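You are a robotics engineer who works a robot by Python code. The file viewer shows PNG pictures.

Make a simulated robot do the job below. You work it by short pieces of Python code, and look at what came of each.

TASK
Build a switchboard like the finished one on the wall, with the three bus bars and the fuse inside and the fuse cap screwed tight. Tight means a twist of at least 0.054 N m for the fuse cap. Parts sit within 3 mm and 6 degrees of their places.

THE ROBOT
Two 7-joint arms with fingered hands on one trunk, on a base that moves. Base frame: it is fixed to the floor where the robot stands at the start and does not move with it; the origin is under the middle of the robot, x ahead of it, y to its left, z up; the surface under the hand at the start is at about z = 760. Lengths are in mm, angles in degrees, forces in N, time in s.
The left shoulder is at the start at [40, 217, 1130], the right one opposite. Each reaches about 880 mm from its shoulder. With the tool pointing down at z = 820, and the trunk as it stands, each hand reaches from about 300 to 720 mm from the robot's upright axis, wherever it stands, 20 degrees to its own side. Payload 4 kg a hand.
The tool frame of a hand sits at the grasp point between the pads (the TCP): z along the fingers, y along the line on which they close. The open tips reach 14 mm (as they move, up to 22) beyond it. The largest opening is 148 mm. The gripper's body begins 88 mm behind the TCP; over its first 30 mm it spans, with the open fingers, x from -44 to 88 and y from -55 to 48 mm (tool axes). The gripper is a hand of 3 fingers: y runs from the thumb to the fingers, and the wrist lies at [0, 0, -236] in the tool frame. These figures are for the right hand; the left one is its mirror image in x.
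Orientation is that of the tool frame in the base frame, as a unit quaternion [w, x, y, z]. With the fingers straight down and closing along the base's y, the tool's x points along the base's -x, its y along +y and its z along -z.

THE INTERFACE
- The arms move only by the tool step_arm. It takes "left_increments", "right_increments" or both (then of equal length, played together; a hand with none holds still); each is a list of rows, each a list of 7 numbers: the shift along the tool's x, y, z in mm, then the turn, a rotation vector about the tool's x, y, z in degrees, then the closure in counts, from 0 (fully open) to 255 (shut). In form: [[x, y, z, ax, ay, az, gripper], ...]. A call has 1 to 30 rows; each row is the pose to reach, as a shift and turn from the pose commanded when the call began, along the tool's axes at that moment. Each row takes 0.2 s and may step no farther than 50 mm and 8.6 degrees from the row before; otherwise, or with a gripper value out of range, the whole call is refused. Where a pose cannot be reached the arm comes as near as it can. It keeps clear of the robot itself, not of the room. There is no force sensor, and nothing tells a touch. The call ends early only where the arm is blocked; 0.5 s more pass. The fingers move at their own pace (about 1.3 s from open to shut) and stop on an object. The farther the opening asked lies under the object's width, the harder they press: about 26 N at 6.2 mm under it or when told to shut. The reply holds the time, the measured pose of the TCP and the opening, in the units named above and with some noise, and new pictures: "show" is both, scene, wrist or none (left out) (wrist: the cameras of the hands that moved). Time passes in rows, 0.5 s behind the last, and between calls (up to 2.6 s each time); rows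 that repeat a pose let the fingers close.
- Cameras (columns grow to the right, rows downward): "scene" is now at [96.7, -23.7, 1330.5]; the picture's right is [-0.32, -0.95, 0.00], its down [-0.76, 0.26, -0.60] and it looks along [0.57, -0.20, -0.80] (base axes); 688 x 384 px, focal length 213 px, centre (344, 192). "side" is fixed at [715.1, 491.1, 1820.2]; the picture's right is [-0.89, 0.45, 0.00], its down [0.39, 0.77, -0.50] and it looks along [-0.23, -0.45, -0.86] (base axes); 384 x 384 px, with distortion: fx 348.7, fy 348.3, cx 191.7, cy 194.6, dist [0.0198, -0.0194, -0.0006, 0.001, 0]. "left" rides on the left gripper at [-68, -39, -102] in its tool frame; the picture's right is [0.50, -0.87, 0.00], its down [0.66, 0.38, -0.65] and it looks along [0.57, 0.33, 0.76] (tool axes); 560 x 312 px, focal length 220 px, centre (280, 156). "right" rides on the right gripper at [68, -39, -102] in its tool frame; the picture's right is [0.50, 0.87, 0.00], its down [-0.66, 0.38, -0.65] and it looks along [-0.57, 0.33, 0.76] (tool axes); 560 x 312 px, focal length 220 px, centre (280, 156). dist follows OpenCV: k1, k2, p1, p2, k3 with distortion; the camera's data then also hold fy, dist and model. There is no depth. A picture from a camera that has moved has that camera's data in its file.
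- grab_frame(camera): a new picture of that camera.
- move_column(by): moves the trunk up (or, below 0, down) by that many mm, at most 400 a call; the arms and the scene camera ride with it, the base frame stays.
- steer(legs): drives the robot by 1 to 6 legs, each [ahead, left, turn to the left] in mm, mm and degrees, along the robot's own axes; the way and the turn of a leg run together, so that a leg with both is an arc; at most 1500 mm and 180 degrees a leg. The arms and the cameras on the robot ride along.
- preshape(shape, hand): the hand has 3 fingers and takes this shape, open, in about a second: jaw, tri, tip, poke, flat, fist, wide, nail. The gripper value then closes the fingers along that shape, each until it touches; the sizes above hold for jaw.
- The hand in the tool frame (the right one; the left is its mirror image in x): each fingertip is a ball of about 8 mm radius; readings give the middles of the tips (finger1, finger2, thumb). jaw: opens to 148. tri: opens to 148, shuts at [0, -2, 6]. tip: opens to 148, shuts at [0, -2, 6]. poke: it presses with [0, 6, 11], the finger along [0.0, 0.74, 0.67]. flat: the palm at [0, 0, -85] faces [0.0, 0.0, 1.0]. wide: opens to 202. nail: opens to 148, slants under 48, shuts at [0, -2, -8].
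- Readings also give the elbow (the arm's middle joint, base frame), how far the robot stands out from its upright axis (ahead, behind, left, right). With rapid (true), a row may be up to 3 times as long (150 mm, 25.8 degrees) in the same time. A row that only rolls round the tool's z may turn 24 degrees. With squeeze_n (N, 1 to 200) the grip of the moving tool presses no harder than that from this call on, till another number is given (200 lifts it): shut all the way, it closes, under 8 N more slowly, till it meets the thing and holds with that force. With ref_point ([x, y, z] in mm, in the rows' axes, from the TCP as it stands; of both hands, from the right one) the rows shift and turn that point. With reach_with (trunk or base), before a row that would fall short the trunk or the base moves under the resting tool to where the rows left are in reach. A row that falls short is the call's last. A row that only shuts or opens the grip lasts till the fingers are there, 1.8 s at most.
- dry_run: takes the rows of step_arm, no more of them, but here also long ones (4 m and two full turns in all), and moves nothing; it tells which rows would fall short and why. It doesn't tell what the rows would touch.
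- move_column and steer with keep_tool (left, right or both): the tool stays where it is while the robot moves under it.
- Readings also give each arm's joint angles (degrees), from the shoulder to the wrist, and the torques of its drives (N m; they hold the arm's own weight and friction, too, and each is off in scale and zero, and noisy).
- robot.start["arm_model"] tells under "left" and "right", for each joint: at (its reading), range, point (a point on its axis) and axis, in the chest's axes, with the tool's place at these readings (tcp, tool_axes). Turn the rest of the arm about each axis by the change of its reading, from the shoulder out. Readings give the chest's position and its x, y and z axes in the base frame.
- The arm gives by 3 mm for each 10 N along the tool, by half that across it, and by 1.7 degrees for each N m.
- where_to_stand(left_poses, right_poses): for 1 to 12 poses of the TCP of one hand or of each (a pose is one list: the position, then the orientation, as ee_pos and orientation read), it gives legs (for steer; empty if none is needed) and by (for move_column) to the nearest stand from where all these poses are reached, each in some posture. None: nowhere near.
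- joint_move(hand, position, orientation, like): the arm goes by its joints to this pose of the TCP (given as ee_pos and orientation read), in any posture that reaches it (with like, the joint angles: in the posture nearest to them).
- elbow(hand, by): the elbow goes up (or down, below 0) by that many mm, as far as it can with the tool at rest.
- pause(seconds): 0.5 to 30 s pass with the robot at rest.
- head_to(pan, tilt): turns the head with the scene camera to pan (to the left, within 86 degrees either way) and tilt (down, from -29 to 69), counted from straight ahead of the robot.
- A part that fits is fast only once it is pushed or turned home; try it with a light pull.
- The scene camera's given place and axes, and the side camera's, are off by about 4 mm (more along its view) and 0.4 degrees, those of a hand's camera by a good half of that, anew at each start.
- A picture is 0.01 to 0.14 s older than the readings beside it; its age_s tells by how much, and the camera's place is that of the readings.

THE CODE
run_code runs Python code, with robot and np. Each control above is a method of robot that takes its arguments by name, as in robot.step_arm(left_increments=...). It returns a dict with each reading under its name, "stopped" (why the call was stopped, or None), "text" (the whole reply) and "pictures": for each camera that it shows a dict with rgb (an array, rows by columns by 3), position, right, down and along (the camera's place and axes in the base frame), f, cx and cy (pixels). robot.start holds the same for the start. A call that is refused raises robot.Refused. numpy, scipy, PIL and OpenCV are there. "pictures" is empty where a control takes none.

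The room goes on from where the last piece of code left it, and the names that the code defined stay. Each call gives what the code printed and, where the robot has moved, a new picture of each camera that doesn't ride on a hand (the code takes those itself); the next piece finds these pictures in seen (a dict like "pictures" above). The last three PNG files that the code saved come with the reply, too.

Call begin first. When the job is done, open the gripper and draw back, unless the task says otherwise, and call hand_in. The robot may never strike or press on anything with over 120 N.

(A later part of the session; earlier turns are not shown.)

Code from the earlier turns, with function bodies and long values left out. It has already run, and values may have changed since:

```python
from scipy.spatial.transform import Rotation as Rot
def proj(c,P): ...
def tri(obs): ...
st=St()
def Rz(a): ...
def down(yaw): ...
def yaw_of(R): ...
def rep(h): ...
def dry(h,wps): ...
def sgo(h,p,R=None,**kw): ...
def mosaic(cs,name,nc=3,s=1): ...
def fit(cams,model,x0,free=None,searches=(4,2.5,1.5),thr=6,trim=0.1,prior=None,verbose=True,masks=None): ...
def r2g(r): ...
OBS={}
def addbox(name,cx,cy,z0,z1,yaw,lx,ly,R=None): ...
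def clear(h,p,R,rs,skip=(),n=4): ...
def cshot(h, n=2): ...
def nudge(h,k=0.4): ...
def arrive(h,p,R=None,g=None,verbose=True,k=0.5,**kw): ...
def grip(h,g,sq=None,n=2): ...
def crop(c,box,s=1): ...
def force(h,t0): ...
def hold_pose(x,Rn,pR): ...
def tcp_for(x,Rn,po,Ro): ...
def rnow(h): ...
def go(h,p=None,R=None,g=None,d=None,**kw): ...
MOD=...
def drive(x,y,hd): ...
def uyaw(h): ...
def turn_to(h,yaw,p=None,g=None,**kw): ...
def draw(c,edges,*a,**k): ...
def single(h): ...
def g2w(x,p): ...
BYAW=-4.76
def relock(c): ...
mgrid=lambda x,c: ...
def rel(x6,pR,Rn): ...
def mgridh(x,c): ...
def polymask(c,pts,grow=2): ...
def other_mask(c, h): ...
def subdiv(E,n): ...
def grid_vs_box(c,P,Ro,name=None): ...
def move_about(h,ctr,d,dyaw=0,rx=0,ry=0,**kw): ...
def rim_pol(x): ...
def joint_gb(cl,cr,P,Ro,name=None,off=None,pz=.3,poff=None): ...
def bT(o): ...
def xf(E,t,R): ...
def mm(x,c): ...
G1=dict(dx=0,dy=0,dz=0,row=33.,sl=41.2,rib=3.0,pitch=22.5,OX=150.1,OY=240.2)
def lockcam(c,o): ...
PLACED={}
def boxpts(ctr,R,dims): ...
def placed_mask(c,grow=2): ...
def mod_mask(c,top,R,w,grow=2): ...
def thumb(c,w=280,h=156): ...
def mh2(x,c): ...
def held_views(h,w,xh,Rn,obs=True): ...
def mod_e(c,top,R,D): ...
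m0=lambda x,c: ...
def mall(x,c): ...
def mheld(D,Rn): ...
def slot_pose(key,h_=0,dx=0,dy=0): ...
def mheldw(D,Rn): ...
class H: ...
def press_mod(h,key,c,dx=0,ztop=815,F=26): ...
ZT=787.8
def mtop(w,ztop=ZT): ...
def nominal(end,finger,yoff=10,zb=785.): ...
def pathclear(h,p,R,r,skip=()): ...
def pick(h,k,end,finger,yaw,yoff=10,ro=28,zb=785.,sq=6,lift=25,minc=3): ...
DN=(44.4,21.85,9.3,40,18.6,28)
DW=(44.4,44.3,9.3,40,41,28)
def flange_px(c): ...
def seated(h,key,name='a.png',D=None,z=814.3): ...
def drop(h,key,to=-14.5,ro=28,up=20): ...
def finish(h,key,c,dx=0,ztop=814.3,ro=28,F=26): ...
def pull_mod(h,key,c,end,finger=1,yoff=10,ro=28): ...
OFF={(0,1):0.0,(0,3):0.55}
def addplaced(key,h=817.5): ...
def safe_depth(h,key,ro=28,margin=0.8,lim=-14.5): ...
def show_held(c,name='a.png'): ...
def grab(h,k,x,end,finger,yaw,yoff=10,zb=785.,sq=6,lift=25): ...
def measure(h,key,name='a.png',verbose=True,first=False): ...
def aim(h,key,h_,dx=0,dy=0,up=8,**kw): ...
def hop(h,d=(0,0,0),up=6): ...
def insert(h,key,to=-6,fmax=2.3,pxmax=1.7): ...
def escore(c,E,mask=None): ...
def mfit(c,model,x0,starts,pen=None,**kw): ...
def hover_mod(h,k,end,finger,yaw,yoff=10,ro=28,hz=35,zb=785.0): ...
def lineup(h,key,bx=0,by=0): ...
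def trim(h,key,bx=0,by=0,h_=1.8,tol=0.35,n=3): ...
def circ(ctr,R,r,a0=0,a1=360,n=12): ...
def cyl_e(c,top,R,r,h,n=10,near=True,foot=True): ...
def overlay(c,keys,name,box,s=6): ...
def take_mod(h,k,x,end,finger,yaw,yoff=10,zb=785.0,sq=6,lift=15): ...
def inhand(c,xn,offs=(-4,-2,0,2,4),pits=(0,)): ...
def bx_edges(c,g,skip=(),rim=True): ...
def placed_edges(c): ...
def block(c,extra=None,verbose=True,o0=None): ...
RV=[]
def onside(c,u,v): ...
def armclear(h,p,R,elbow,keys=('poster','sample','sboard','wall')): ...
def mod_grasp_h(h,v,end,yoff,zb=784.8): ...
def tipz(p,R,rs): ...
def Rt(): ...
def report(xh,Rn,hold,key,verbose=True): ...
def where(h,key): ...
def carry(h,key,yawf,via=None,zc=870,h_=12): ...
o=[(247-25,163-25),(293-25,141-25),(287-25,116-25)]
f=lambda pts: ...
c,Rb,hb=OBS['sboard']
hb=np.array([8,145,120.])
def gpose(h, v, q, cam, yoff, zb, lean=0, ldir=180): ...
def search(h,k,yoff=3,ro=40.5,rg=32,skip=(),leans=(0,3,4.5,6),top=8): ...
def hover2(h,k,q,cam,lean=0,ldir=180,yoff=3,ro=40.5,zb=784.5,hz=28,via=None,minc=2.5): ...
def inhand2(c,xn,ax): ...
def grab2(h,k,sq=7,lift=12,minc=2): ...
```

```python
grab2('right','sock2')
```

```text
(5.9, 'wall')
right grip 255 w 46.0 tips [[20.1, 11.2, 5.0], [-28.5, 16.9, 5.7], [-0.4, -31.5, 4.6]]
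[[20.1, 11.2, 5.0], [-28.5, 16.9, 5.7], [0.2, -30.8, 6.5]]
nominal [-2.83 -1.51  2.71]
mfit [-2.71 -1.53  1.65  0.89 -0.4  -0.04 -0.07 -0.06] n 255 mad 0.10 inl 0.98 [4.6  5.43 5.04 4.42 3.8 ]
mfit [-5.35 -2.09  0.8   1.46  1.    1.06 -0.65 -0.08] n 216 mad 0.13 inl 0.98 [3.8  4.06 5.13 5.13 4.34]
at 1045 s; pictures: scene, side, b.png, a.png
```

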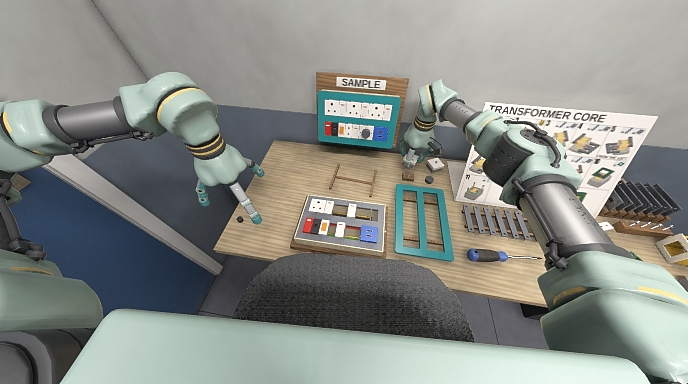

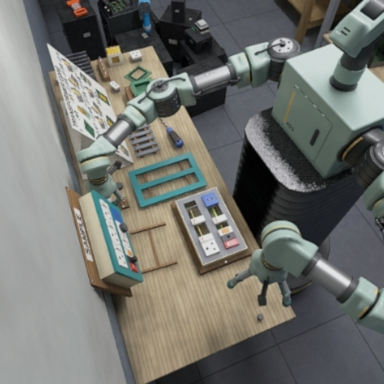

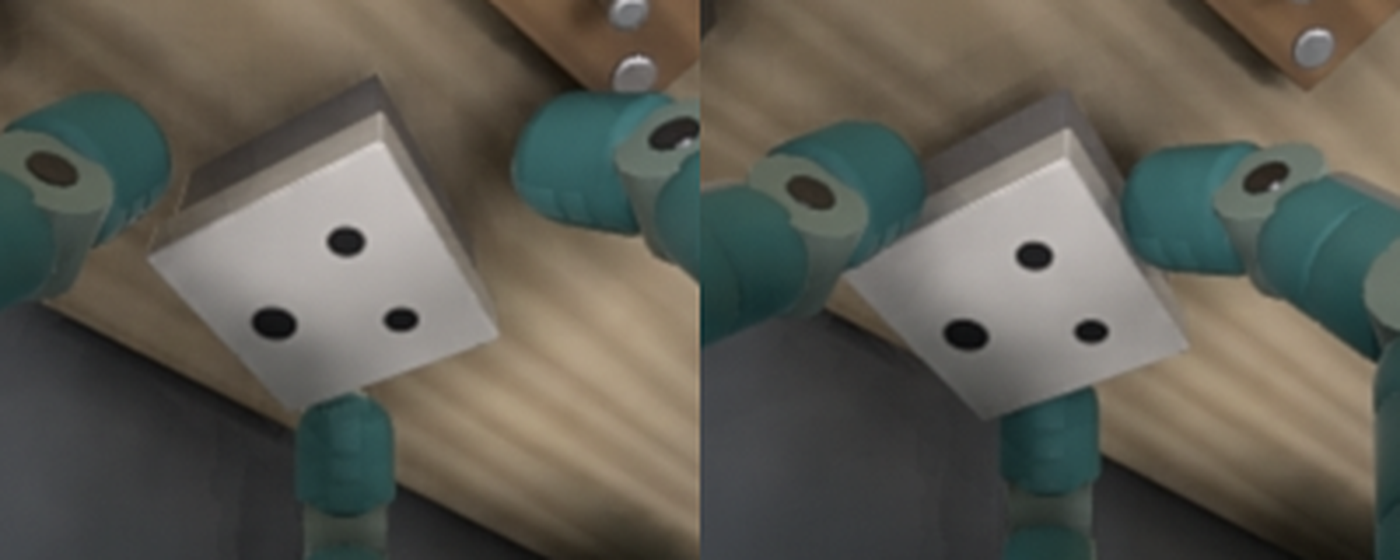

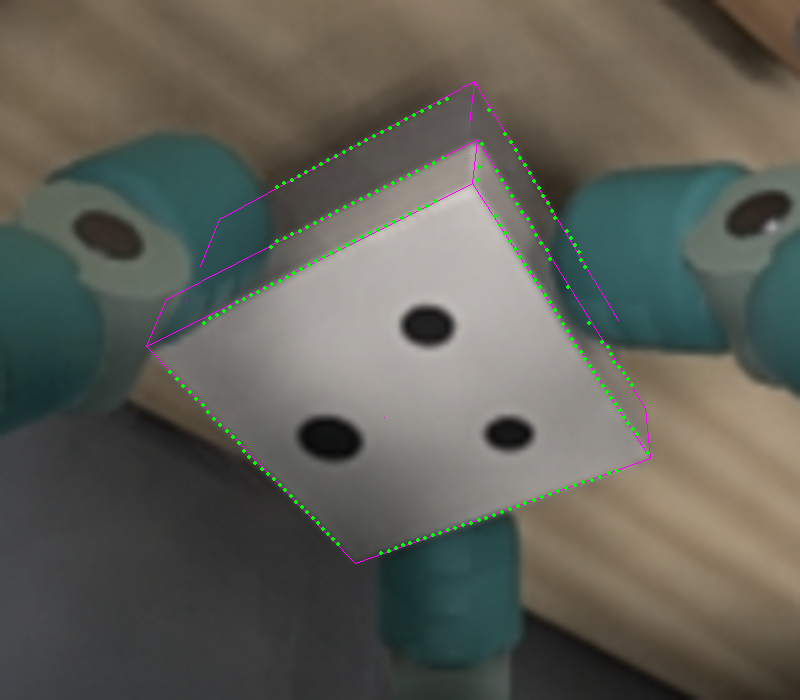

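```python
go('right',d=[-3,0,22],verbose=False);go('right',d=[-70,0,10],verbose=False)
MOD.pop('sock2',None)
key=(0,2)
carry('right',key,25)
def measure(h,key,name='a.png',verbose=True,first=False):
    V=held_views(h,H.D[1],H.x[:6],H.Rn,obs=False);c=V[0]
    if H.obl: pr=[.1,.1,1,.3,.3,.1,3,3] if first else [.5,.5,3,2,2,.3,4,4]
    else: pr=[.1,.1,1,1,.2,.1,.5,1] if first else [.5,.5,4,3,2,.3,2,4]
    y=fit(V,mheldw(H.D,H.Rn),H.x,searches=(2.5,1.5,1.2) if first else (1.5,1.2),thr=4,prior=pr,masks=[None],verbose=verbose)
    H.x=y;H.inl=fit.inl
    d,e=report(y,H.Rn,c['hold'],key);H.c=c
    if name:
        u,v=proj(c,hold_pose(y,H.Rn,c['hold'])[0]).astype(int)
        draw(c,mheldw(H.D,H.Rn)(y,c)+xf(bx_edges(c,G1,PLACED)+placed_edges(c),*bT(np.zeros(6))),4,box=(u-120,v-110,u+120,v+70),pts=np.vstack([fit.pts[0],c['lockpts']])).save(name)
    return d,e
H.obl=True
d,e=measure('right',key,'a.png',first=True)
```

```text
right t1052 p [474.2  93.2 846.2] err [-1.04  0.67  0.86] aerr [ 0.12  0.14 -0.2 ] yaw 24.0 w 45.0 q [83, 8, -90, 104, -138, 111, 125]
lock right [ 0.85 -1.18 -0.11  0.06 -0.14  0.01] n 676 mad 0.16 inl 0.99
fit [-5.5  -1.93  0.81  1.51 -0.29  0.71 -0.65 -0.16] n 217 mad 0.12 inl 0.94
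foot off [-0.13  1.41 12.01] rot [-0.02 -1.16 -0.34]
at 1052 s; pictures: scene, side, a.png
```

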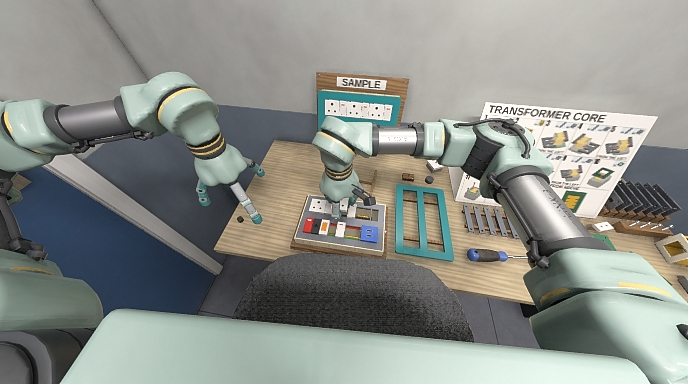

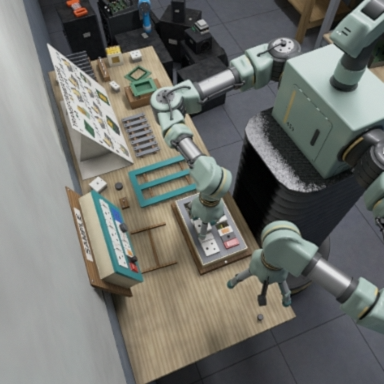

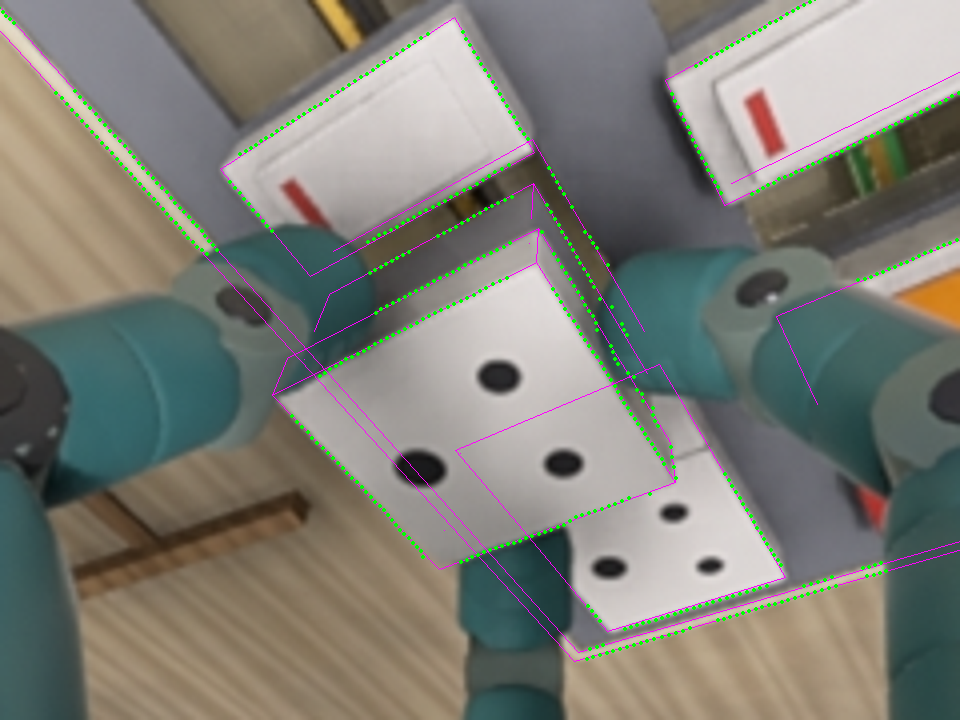

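```python
aim('right',key,3.5,0,0.2);d,e=measure('right',key,'b.png')
trim('right',key,0,0.2)
ok=insert('right',key,to=-3.2);print(ok,where('right',key))
```

```text
lock right [-1.23  0.35 -0.44  0.15  0.54 -0.09] n 657 mad 0.16 inl 0.98
fit [-5.51 -1.86  0.84  1.39 -0.13  0.75 -0.48  0.39] n 215 mad 0.11 inl 0.95
foot off [ 1.07 -0.07  4.2 ] rot [-0.27 -0.37  0.13]
foot [ 1.07 -0.09  4.21] rot [-0.27 -0.37  0.12]
foot [0.39 0.22 1.73] rot [-0.26 -0.39  0.12]
foot [ 0.71 -0.08  1.91] rot [-0.27 -0.38  0.14]
foot [-0.13  0.23  1.56] rot [-0.27 -0.4   0.15]
h 0.1 F [ 0.1 -0.  -0.1] px [-0.2 -0.1 -0.4 -0.4]
h -1.4 F [0.6 0.7 2.2] px [-0.1  0.  -0.3 -0.3]
h -2.9 F [-0.1 -0.8  4.9] px [-0.1  0.1 -0.3 -0.3]
 caught at [-0.24 -0.23 -0.82]
 wiggle 0.9 F [0.9 0.1 4.1] px [-0.4  0.3 -0.4 -0. ]
 wiggle 1.4 F [1.2 0.9 3.9] px [-0.4  0.3 -0.5  0. ]
False (array([-0.25, -0.22, -0.81]), array([-0.24, -0.33,  0.1 ]))
at 1062 s; pictures: scene, side, b.png, a.png
```

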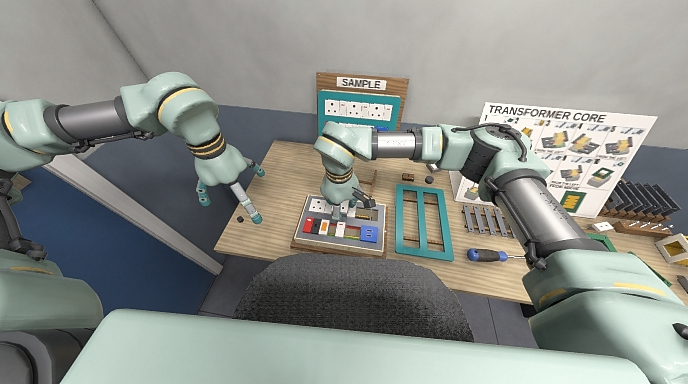

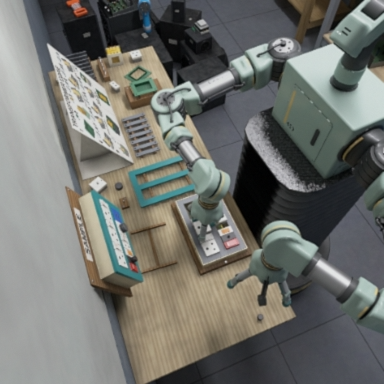

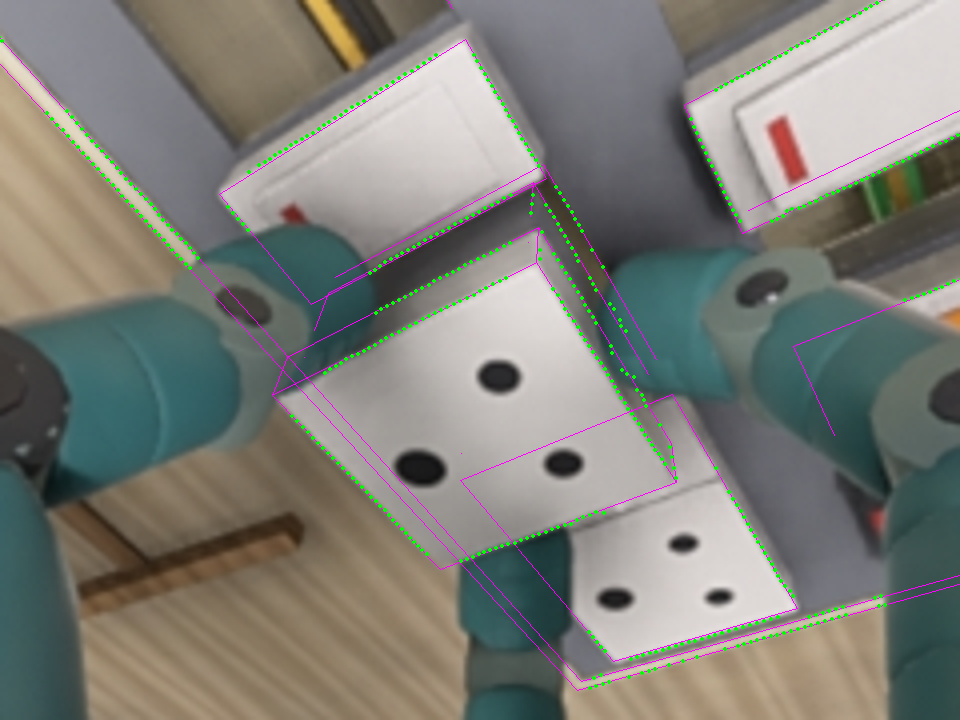

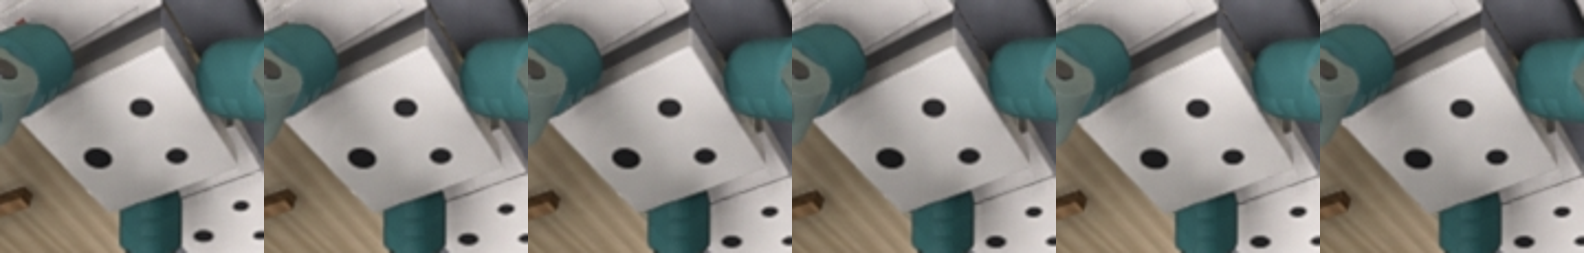

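```python
go('right',d=[0,0,1.4],verbose=False);print(force('right',H.t0),where('right',key));H.h=-0.8
c0=cshot('right')
x,c=drop('right',key,to=H.h,ro=40.5)
overlay(c,list(PLACED)+[key],'b.png',(160,20,420,200),4)
```

```text
[1.19 0.77 0.02] (array([-0.28, -0.26, -0.7 ]), array([-0.26, -0.22,  0.12]))
F [1.19 0.77 0.02]
right grip 143.00675675675674 w 69.3 tips [[33.3, 19.6, 5.9], [-41.4, 23.8, 6.1], [-0.4, -43.1, 5.9]]
lock right [-0.6   0.87 -0.08 -0.13 -0.46 -0.12] n 571 mad 0.13 inl 1.00
seated off [ 0.36  0.29 -0.88 -0.15 -1.03 -0.44] n 174 mad 0.09 inl 1.00
at 1065 s; pictures: scene, side, a.png, b.png
```

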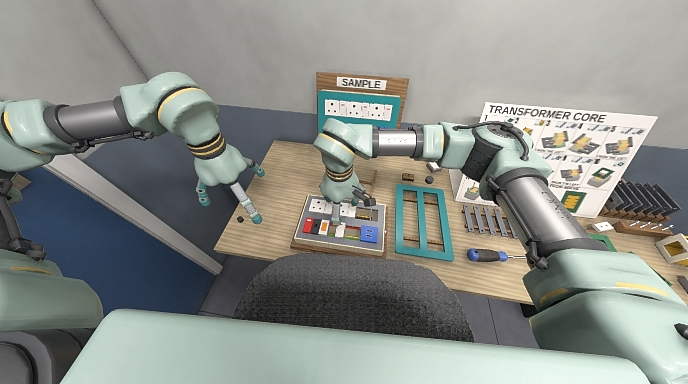

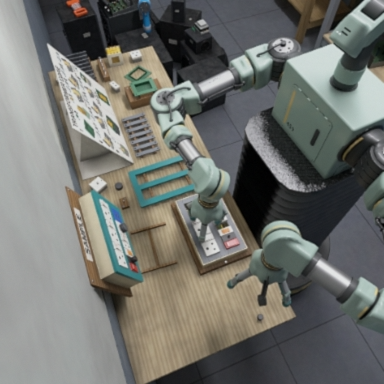

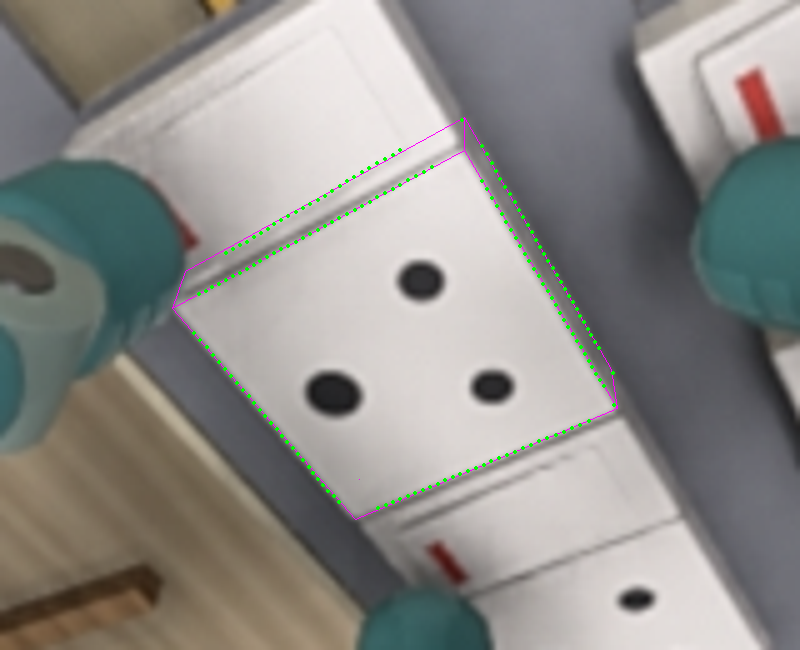

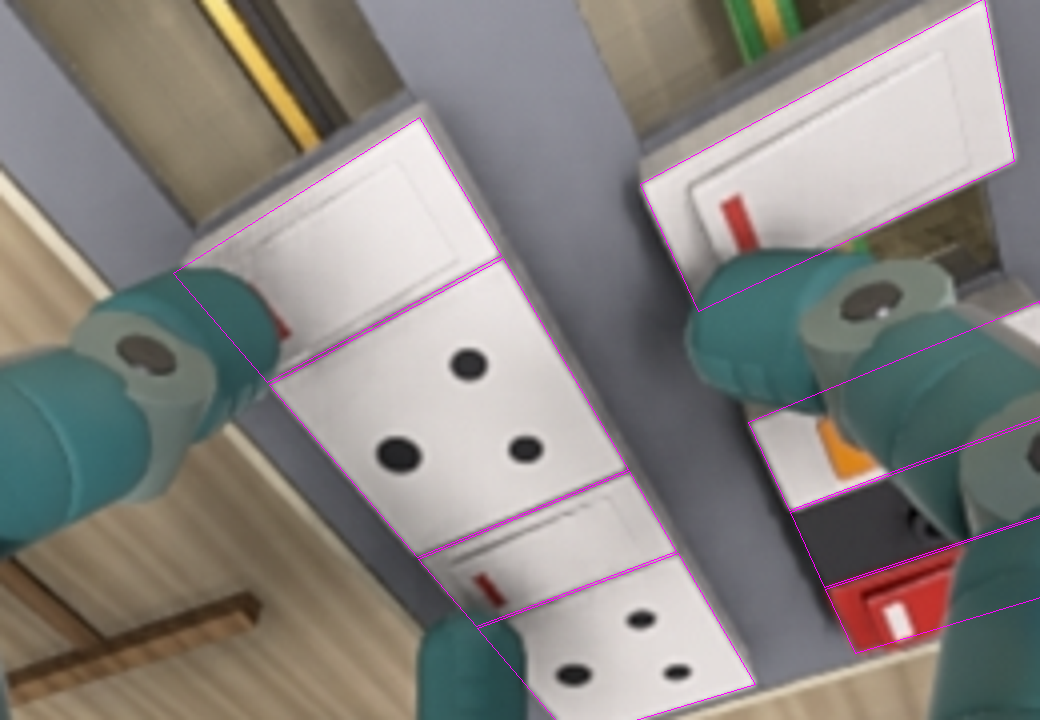

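```python
sockviews=[H.ch,H.c0]
x=finish('right',key,c,0,814.3,ro=40.5);addplaced(key,0);OFF[key]=x[1]
def bodyfit(V,v):
    for i,c in enumerate(V): c['i']=i
    m=lambda x,c:mod_e(c,np.array([x[0],x[1],ZT])+x[7+3*c['i']:10+3*c['i']],Rz(x[2]),(x[3],x[4],9.3,x[5],x[6],28))
    x=fit(V,m,np.r_[v[:3],44.4,44.4,40.5,40.5,np.zeros(3*len(V))],searches=(2,1.5,1),thr=4,prior=[.01]*7+[.5]*(3*len(V)),verbose=False);print(x[:7],fit.n,fit.mad);return x,m
bodyfit(sockviews,[726.6,-142.2,-27.1]);bodyfit(RV,[726.6,-142.2,-27.1]);bodyfit(RV,MOD['reg']);
```

```text
push [33. 11.] read z [831.4, 831.3, 831.2, 831.1, 831.1, 831.0, 830.9, 830.7] F [0.0, 4.0, 8.0, 13.0, 18.0, 21.0, 24.0, 29.0]
lock right [-0.91  0.22  0.19  0.07  0.21 -0.07] n 605 mad 0.14 inl 0.97
seated off [ 0.12  0.2  -0.39 -0.32 -1.63 -0.07] n 154 mad 0.06 inl 0.95
[ 728.53 -141.11  -27.17   45.7    45.71   41.15   41.97] 461 0.08844893183501061
[ 727.49 -142.49  -26.95   45.14   44.89   40.32   40.77] 398 0.08472748269831493
[ 721.37 -235.04   22.23   44.85   44.76   39.88   40.6 ] 357 0.08404168815065506
at 1077 s; pictures: scene, side, b.png
```

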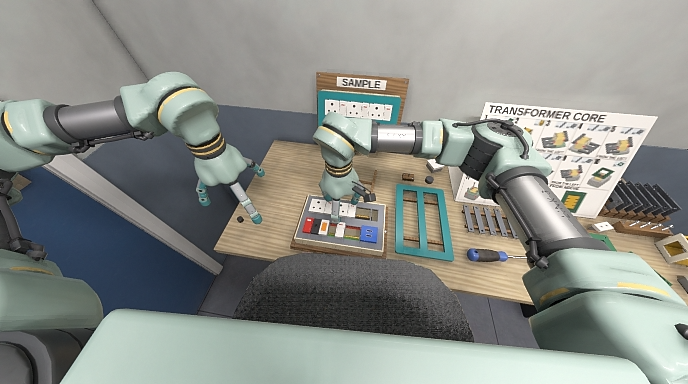

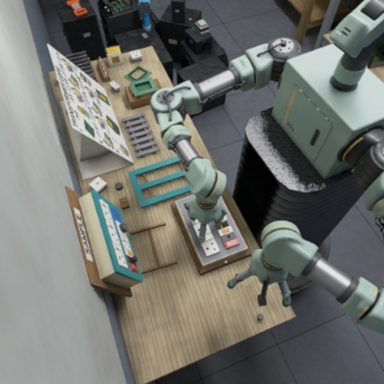

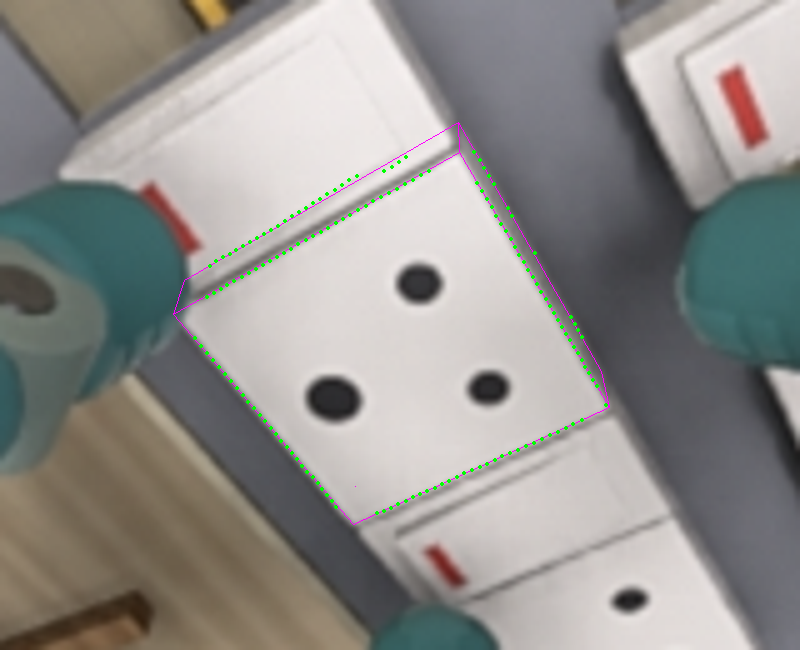

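```python
go('right',d=[0,0,35],verbose=False)
turn_to('right',262,[560,-150,880],verbose=False);rep('right')
p,R,yw=gpose('right',MOD['reg'],3,0,3,783.6,7.5,120);print(tipz(p,R,[32,24,32]),clear('right',p,R,40.5,skip=['reg']))
sgo('right',p+[-70,45,50],R,hold=1);print(st.last['right_elbow'],armclear('right',p,R,np.array(st.last['right_elbow'])+[40,-10,-30]))
print(dry('right',[(p+[0,0,28],R),(p,R)]))
```

```text
right t1085 p [ 559.2 -151.5  882.5] err [-0.8 -1.5  2.5] aerr [ 0.04 -0.57  0.13] yaw -97.9 w 64.9 q [107, 36, -119, 100, -103, 82, -137]
[782.4, 787.1, 781.4] [(7.8, 'wall'), (9.5, 'poster'), (18.9, 'knob'), (21.4, 'pbase')]
right t1087 p [ 650.2 -192.1  843. ] err [-1.63 -0.09  3.06] aerr [-0.07 -0.58  0.14] yaw -97.5 w 64.9 q [101, 28, -122, 77, -105, 80, -150]
[417.1, -319.4, 1181.0] [(15.8, 'poster'), (15.8, 'wall')]
right hand would fall short: row 1, 2 (row 1: joint 7 at its end (1 is at the shoulder); short by 5.0 mm and 0.0 degrees; another posture of the arm reaches the last pose; with reach_with the robot looks for a place from which the rows are in reach)
right fingertips at the last pose, as now bent (base frame): [[747.0, -207.0, 786.0], [737.0, -276.0, 793.0], [682.0, -233.0, 784.0]]
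at 1087 s; pictures: scene, side
```

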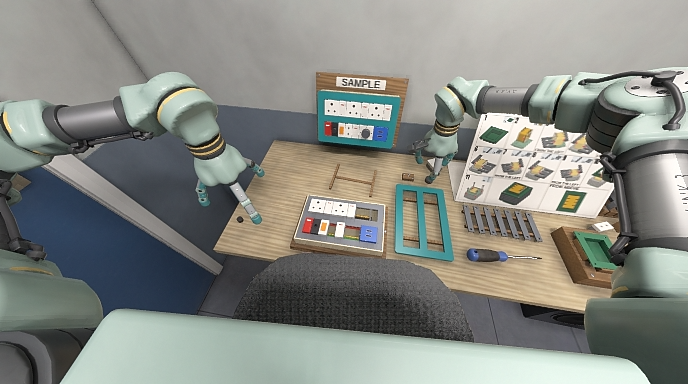

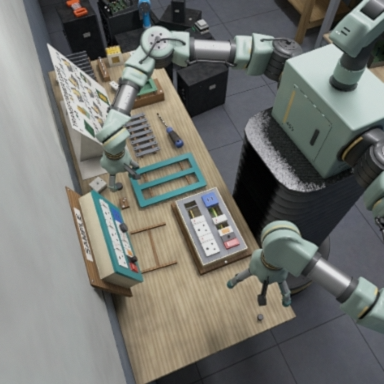

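```python
go('right',[540,-190,900],down(240),verbose=False)
drive(35,20,15)
print(st.last['right_elbow'],st.last['left_elbow'])
p,R,yw=gpose('right',MOD['reg'],3,0,3,783.6,7.5,120)
sgo('right',[560,-150,890],down(262));print(dry('right',[(p+[-70,45,50],R),(p+[0,0,28],R),(p,R)]))
```

```text
None [32.6, 16.9, 15.3] [329.7, 391.2, 919.3] [573.4, -82.1, 902.0]
[453.7, -329.2, 1217.0] [129.2, 589.6, 1150.9]
right t1091 p [ 559.3 -148.5  888.4] err [-0.7  1.5 -1.6] aerr [0.01 0.16 0.05] yaw -98.0 w 65.0 q [113, 52, -123, 110, -107, 86, -130]
every row is in reach
right fingertips at the last pose, as now bent (base frame): [[747.0, -205.0, 781.0], [737.0, -274.0, 788.0], [682.0, -231.0, 780.0]]
at 1091 s; pictures: scene, side
```

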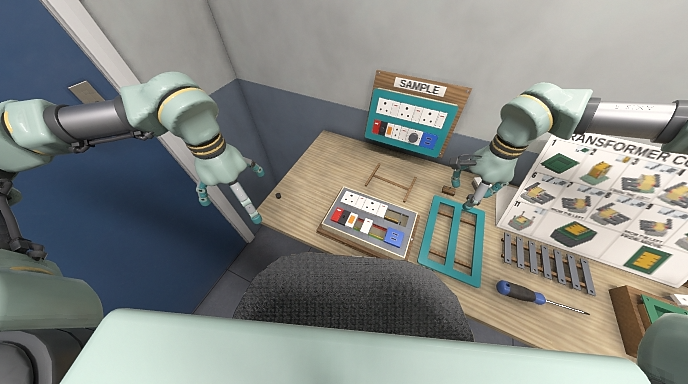

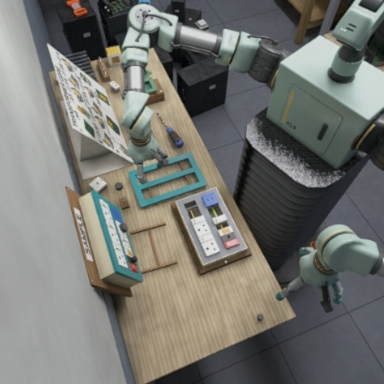

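```python
arrive('right',p+[-55,40,45],R);c=cshot('right')
m=lambda x,c:mod_e(c,np.array([x[0],x[1],ZT]),Rz(x[2]),DW)
x=fit([c],m,MOD['reg'][:3],searches=(3.5,2,1.5),thr=4);draw(c,m(x,c),2.5,box=(0,0,560,312),pts=fit.pts[0]).save('a.png')
print(st.last['right_elbow'],armclear('right',p,R,np.array(st.last['right_elbow'])+[30,-10,-30]))
if abs(x-MOD['reg'][:3]).max()<3 and fit.inl>.8: print(hover2('right','reg',3,0,7.5,120,zb=783.6));print(st.last['right_elbow'])
```

```text
right t1093 p [ 666.1 -197.7  834.6] err [-0.73 -0.69 -0.34] aerr [0.14 0.05 0.12] yaw -97.6 w 65.0 q [104, 46, -125, 85, -108, 81, -144]
fit [ 723.27 -236.59   22.57] n 146 mad 0.17 inl 0.82
[457.2, -344.9, 1177.1] [(12.5, 'poster'), (15.8, 'wall')]
clearance (7.8, 'wall')
right t1095 p [ 722.7 -236.5  817.9] err [ 0.87  0.51 -0.04] aerr [0.14 0.05 0.12] yaw -97.6 w 65.0 q [98, 42, -124, 65, -102, 80, -160]
mfit [ 720.86 -235.46   22.25] n 190 mad 0.22 inl 0.81 [4.   3.37 5.81 5.81 4.04]
True
[465.6, -326.5, 1151.0]
at 1095 s; pictures: scene, side, a.png, c.png
```

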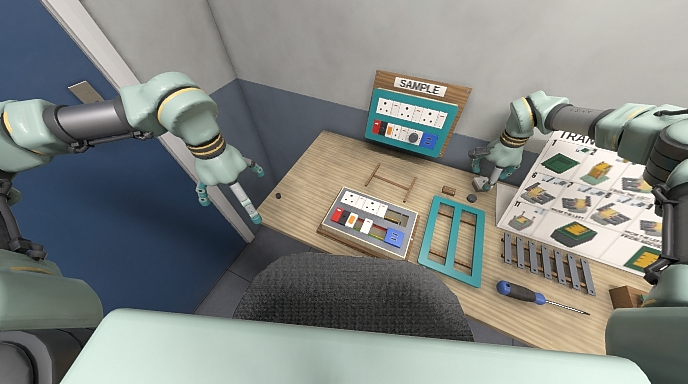

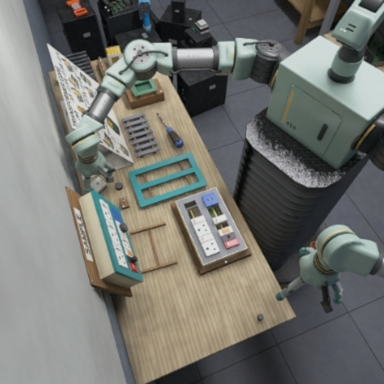

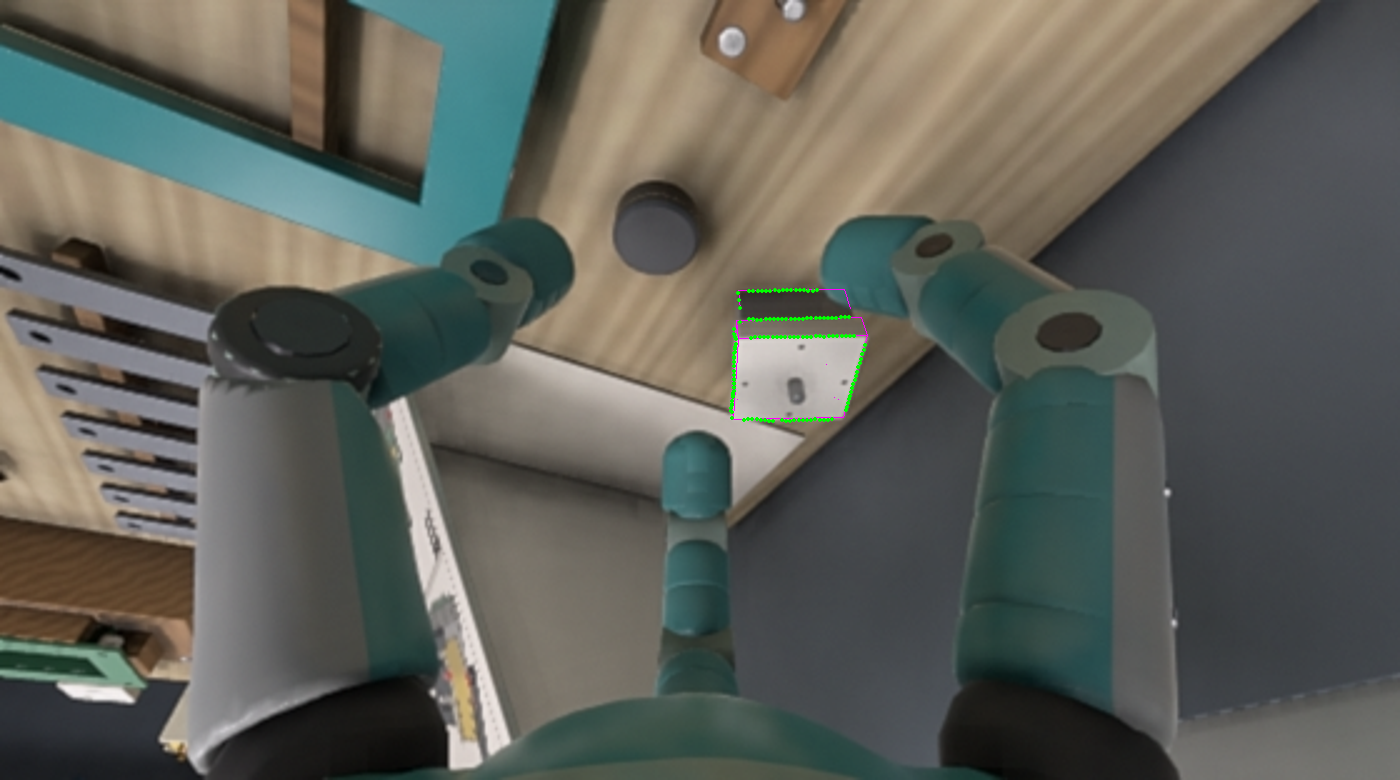

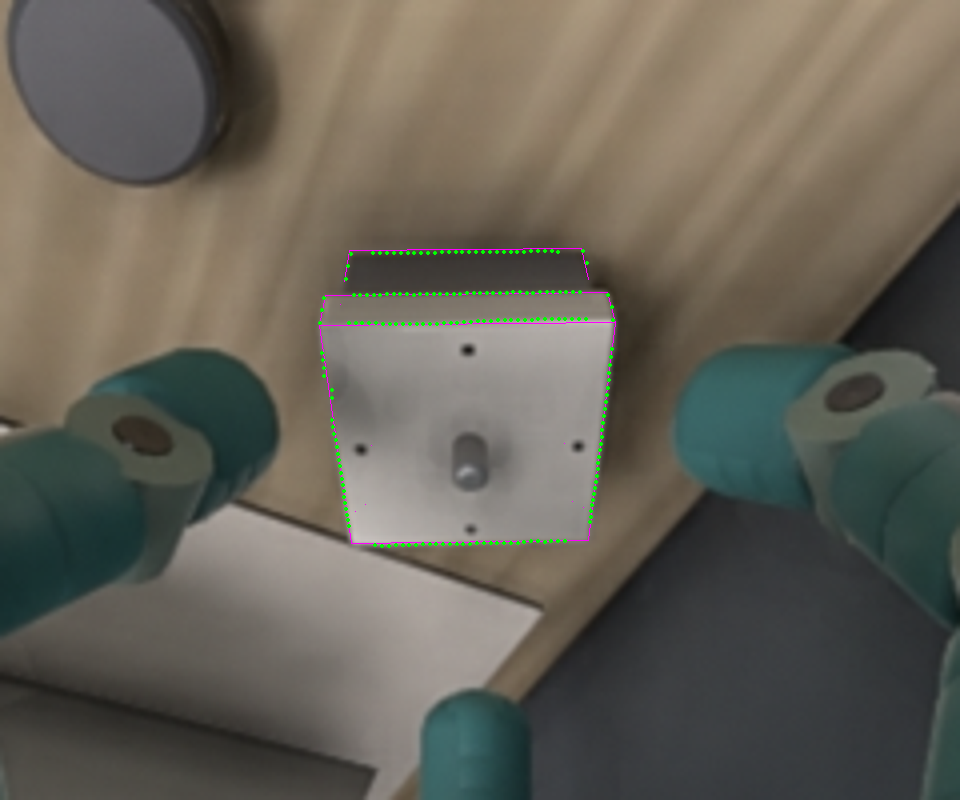

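```python
grab2('right','reg')
```

```text
(8.0, 'wall')
right grip 255 w 44.6 tips [[27.9, 16.1, 6.4], [-18.9, 10.3, 5.6], [-0.1, -32.1, 6.2]]
[[27.9, 16.1, 6.4], [-18.9, 10.3, 5.6], [-0.1, -32.1, 6.2]]
nominal [ 2.16 -1.16  1.84]
mfit [ 3.   -1.73  1.24 -2.76 -0.46  0.39 -1.03 -0.2 ] n 199 mad 0.09 inl 0.98 [5.62 5.62 5.62 5.38 3.9 ]
mfit [ 5.19 -3.22  0.67 -4.44 -0.55 -0.72 -0.89  0.09] n 204 mad 0.13 inl 0.99 [4.   5.41 5.42 5.4  2.73]
at 1100 s; pictures: scene, side, b.png, a.png
```

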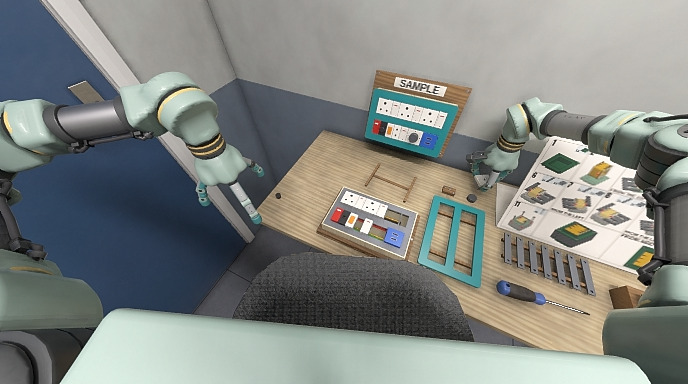

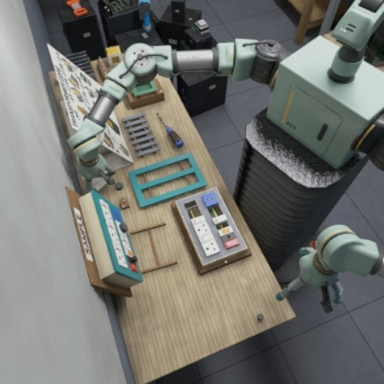

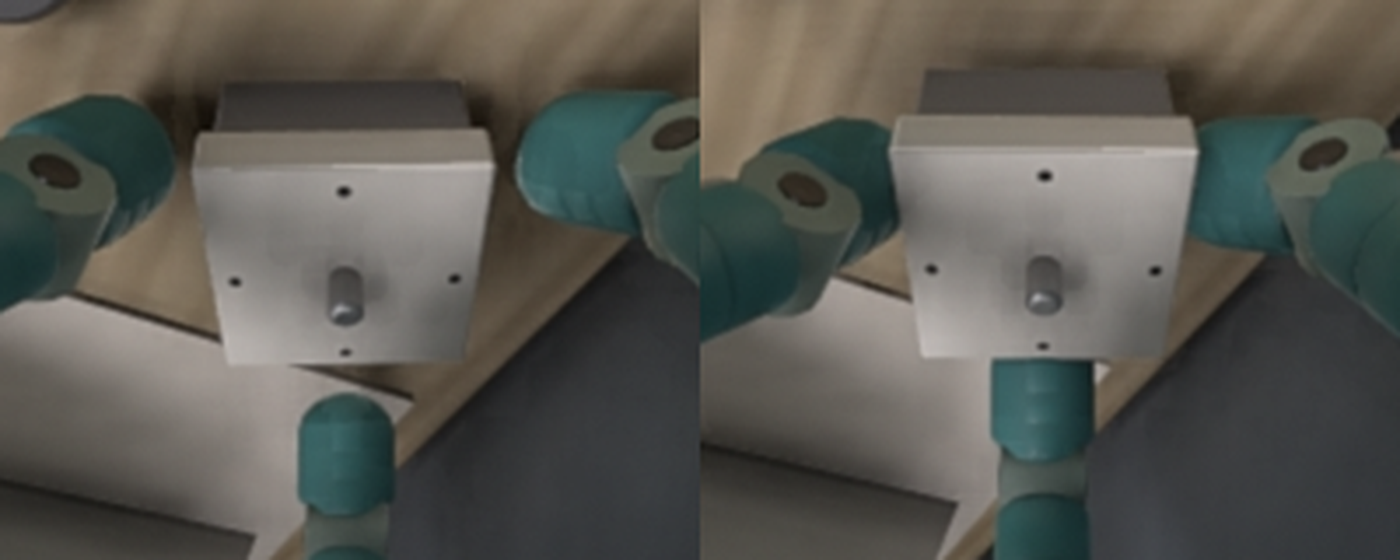

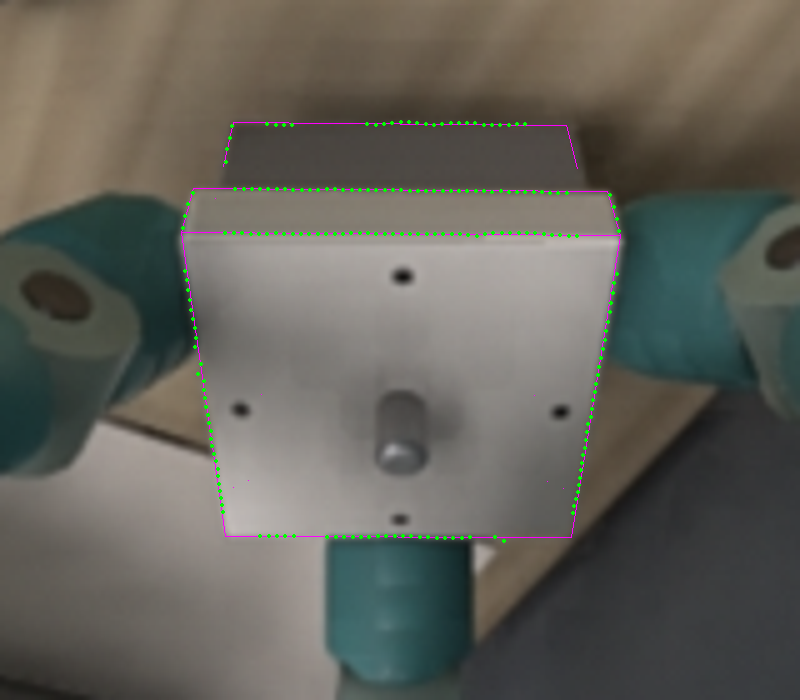

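```python
go('right',d=[-8,8,25],verbose=False);go('right',d=[-70,45,20],hold=2,verbose=False);MOD.pop('reg',None)
def inhand3(c,x0,pr=(.1,.1,.5,.1,.3,.1,30,30)):
    c['hold']=c['tcp'];x0=np.array(x0,float);x0[6:]=0
    return fit([c],mheldw(H.D,H.Rn),x0,searches=(2.5,1.5,1.2),thr=4,prior=list(pr),masks=[None])
inhand3(H.c0,np.r_[3,-1.7,1.5,0,0,0,0,0]);inhand3(H.c1,H.x)
c=cshot('right');H.x=inhand3(c,H.x);show_held(c)
top,Rm=hold_pose(H.x,H.Rn,c['tcp']);print([round(float((Rm.T@(c['tcp'][0]+c['tcp'][1]@np.array(t)-top))[2]),1) for t in st.last['right_fingertips']])
```

```text
fit [ 2.45 -1.41  1.82 -1.64  0.03  0.14 -0.   -0.  ] n 202 mad 0.16 inl 0.97
fit [ 4.83 -3.03  1.   -3.35 -0.58 -0.72 -0.    0.  ] n 204 mad 0.21 inl 0.99
fit [ 4.76 -2.76  1.41 -3.49 -0.93  0.19 -0.   -0.  ] n 220 mad 0.06 inl 0.95
[-5.7, -1.6, -5.5]
at 1102 s; pictures: scene, side, a.png
```

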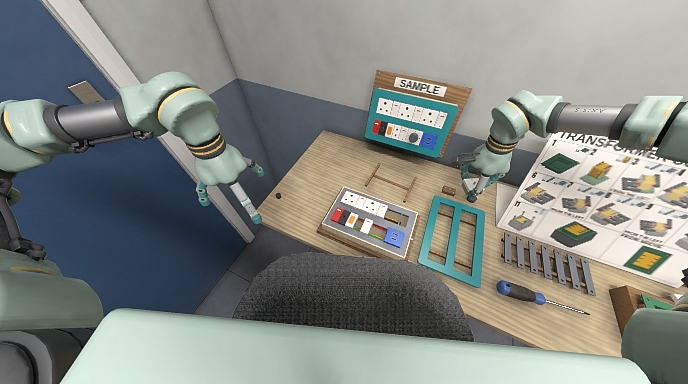

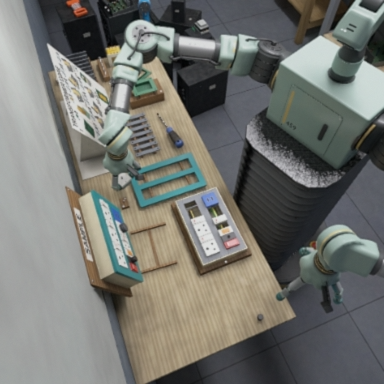

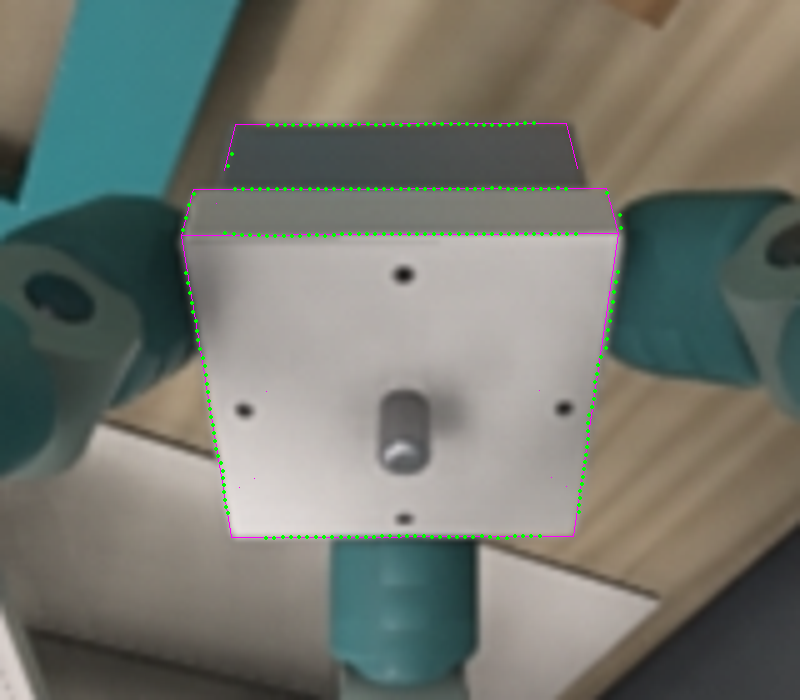

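```python
def mfree(x,c):
    top,R=hold_pose(x,H.Rn,c['hold']);return mod_e(c,top,R,(x[6],44.3,9.3,x[7],41,28))
for cc in (H.c0,H.c1,c):
    x0=np.r_[H.x[:6],44.4,40.5] if cc is not H.c0 else np.r_[2.45,-1.41,1.82,-1.6,0,0,44.4,40.5]
    y=fit([cc],mfree,x0,searches=(2.5,1.5,1.2),thr=2.5,prior=[.1,.1,3,.1,.1,.1,.05,.05],masks=[None],trim=0.02)
u,v=proj(c,top).astype(int)
A=draw(c,mfree(y,c),14,box=(u-50,v-62,u+50,v-25),pts=fit.pts[0]);g=np.asarray(crop(c,(u-50,v-62,u+50,v-25),14)).astype(float);mosaic([A,np.clip((g-40)*2.2,0,255).astype(np.uint8)],'a.png',1,1)
```

```text
fit [ 2.27 -1.3   2.23 -1.65 -0.1   0.36 44.8  41.46] n 211 mad 0.11 inl 0.98
fit [ 4.62 -2.91  1.44 -3.39 -0.71 -0.63 44.73 41.76] n 216 mad 0.19 inl 0.98
fit [ 4.77 -2.75  1.42 -3.47 -0.87  0.14 44.47 41.5 ] n 228 mad 0.08 inl 0.97
at 1102 s; pictures: a.png
```

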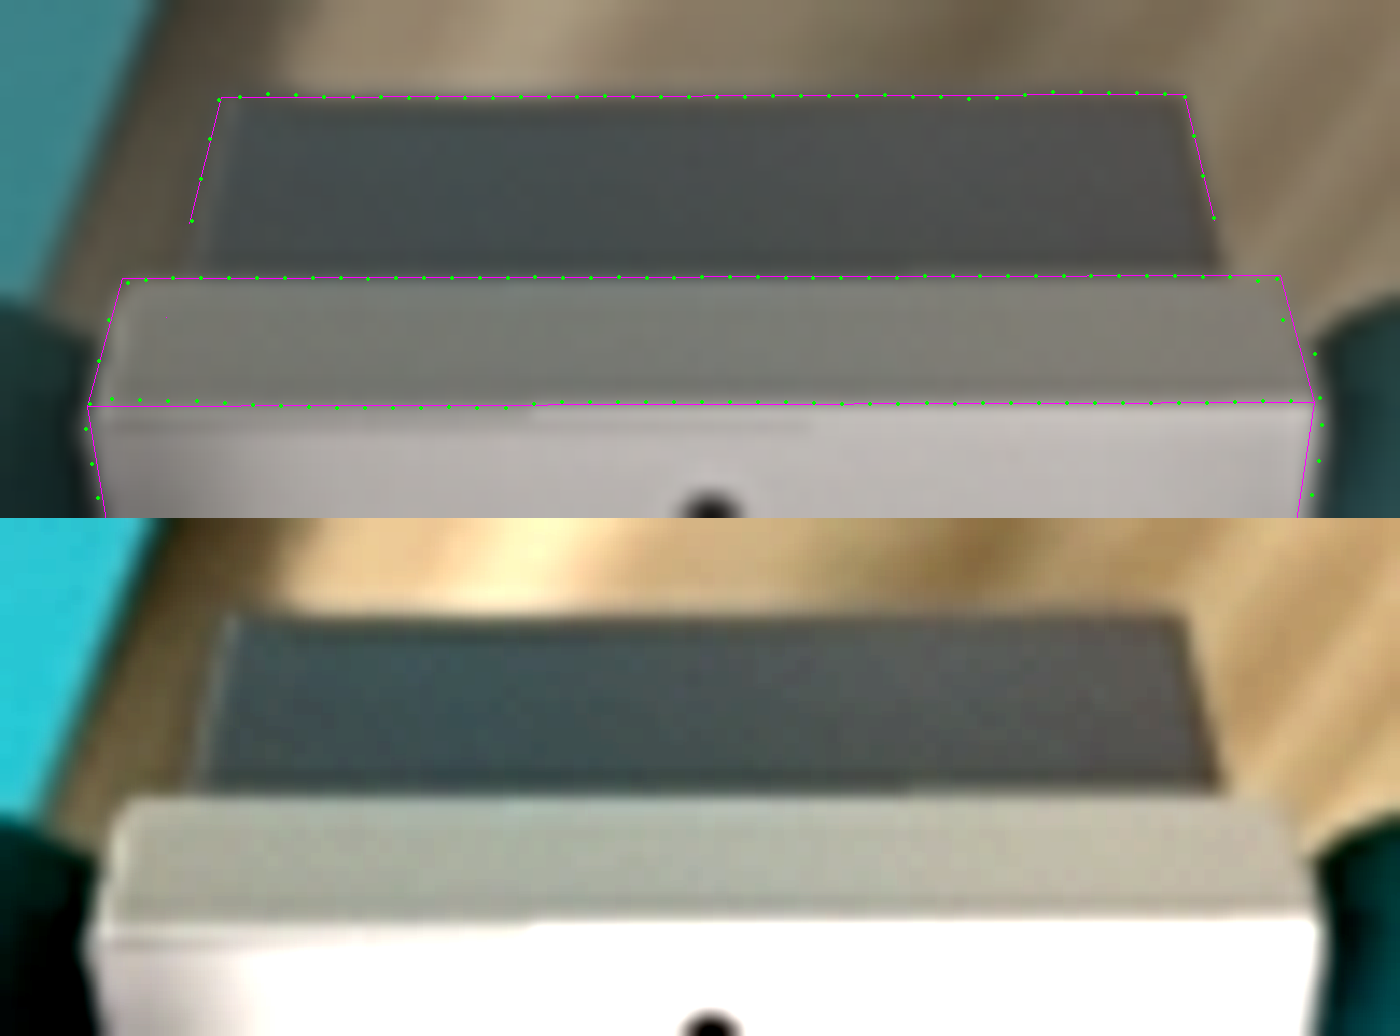

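```python
H.x=inhand3(c,H.x);H.x[3]+=1.5
go('right',[520,-170,890],verbose=False)
turn_to('right',170,[450,-150,890],verbose=False) if False else None
go('left',[330,470,930],verbose=False)
drive(45,70,0)
c=cshot('right');x_=inhand3(c,H.x)
top=np.array([500,290,ZT+15]);p,R=tcp_for(H.x,H.Rn,top,Rz(BYAW-90));print(p,yaw_of(R),uyaw('right'),clear('right',p-[0,0,15],R,41))
print(dry('right',[(p+[0,0,70],R),(p-[0,0,15],R)]));print(st.last['left_ee_pos'])
```

```text
fit [ 4.75 -2.76  1.42 -3.49 -0.96  0.21 -0.   -0.  ] n 220 mad 0.06 inl 0.95
None [47.4, 75.3, 0.0] [449.4, 431.0, 929.0] [466.3, -232.9, 888.3]
fit [ 5.08 -2.99  0.53 -1.86 -0.47  0.22  0.   -0.  ] n 229 mad 0.20 inl 0.99
[494.69 290.45 804.74] 145.18570575918238 247.27584121053056 [(30.4, 'boxframe'), (31.1, 'boxtop'), (45.3, 'p00'), (82.1, 'cap')]
right hand would fall short: row 3 (row 3: joint 2 at its end (1 is at the shoulder); short by 18.0 mm and 0.0 degrees; the last pose is in reach with the trunk moved by -50.0 mm; with reach_with the robot looks for a place from which the rows are in reach)
right fingertips at the last pose, as now bent (base frame): [[508.0, 260.0, 784.0], [473.0, 292.0, 787.0], [513.0, 316.0, 784.0]]
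[449.4, 431.0, 929.0]
at 1107 s; pictures: scene, side
```

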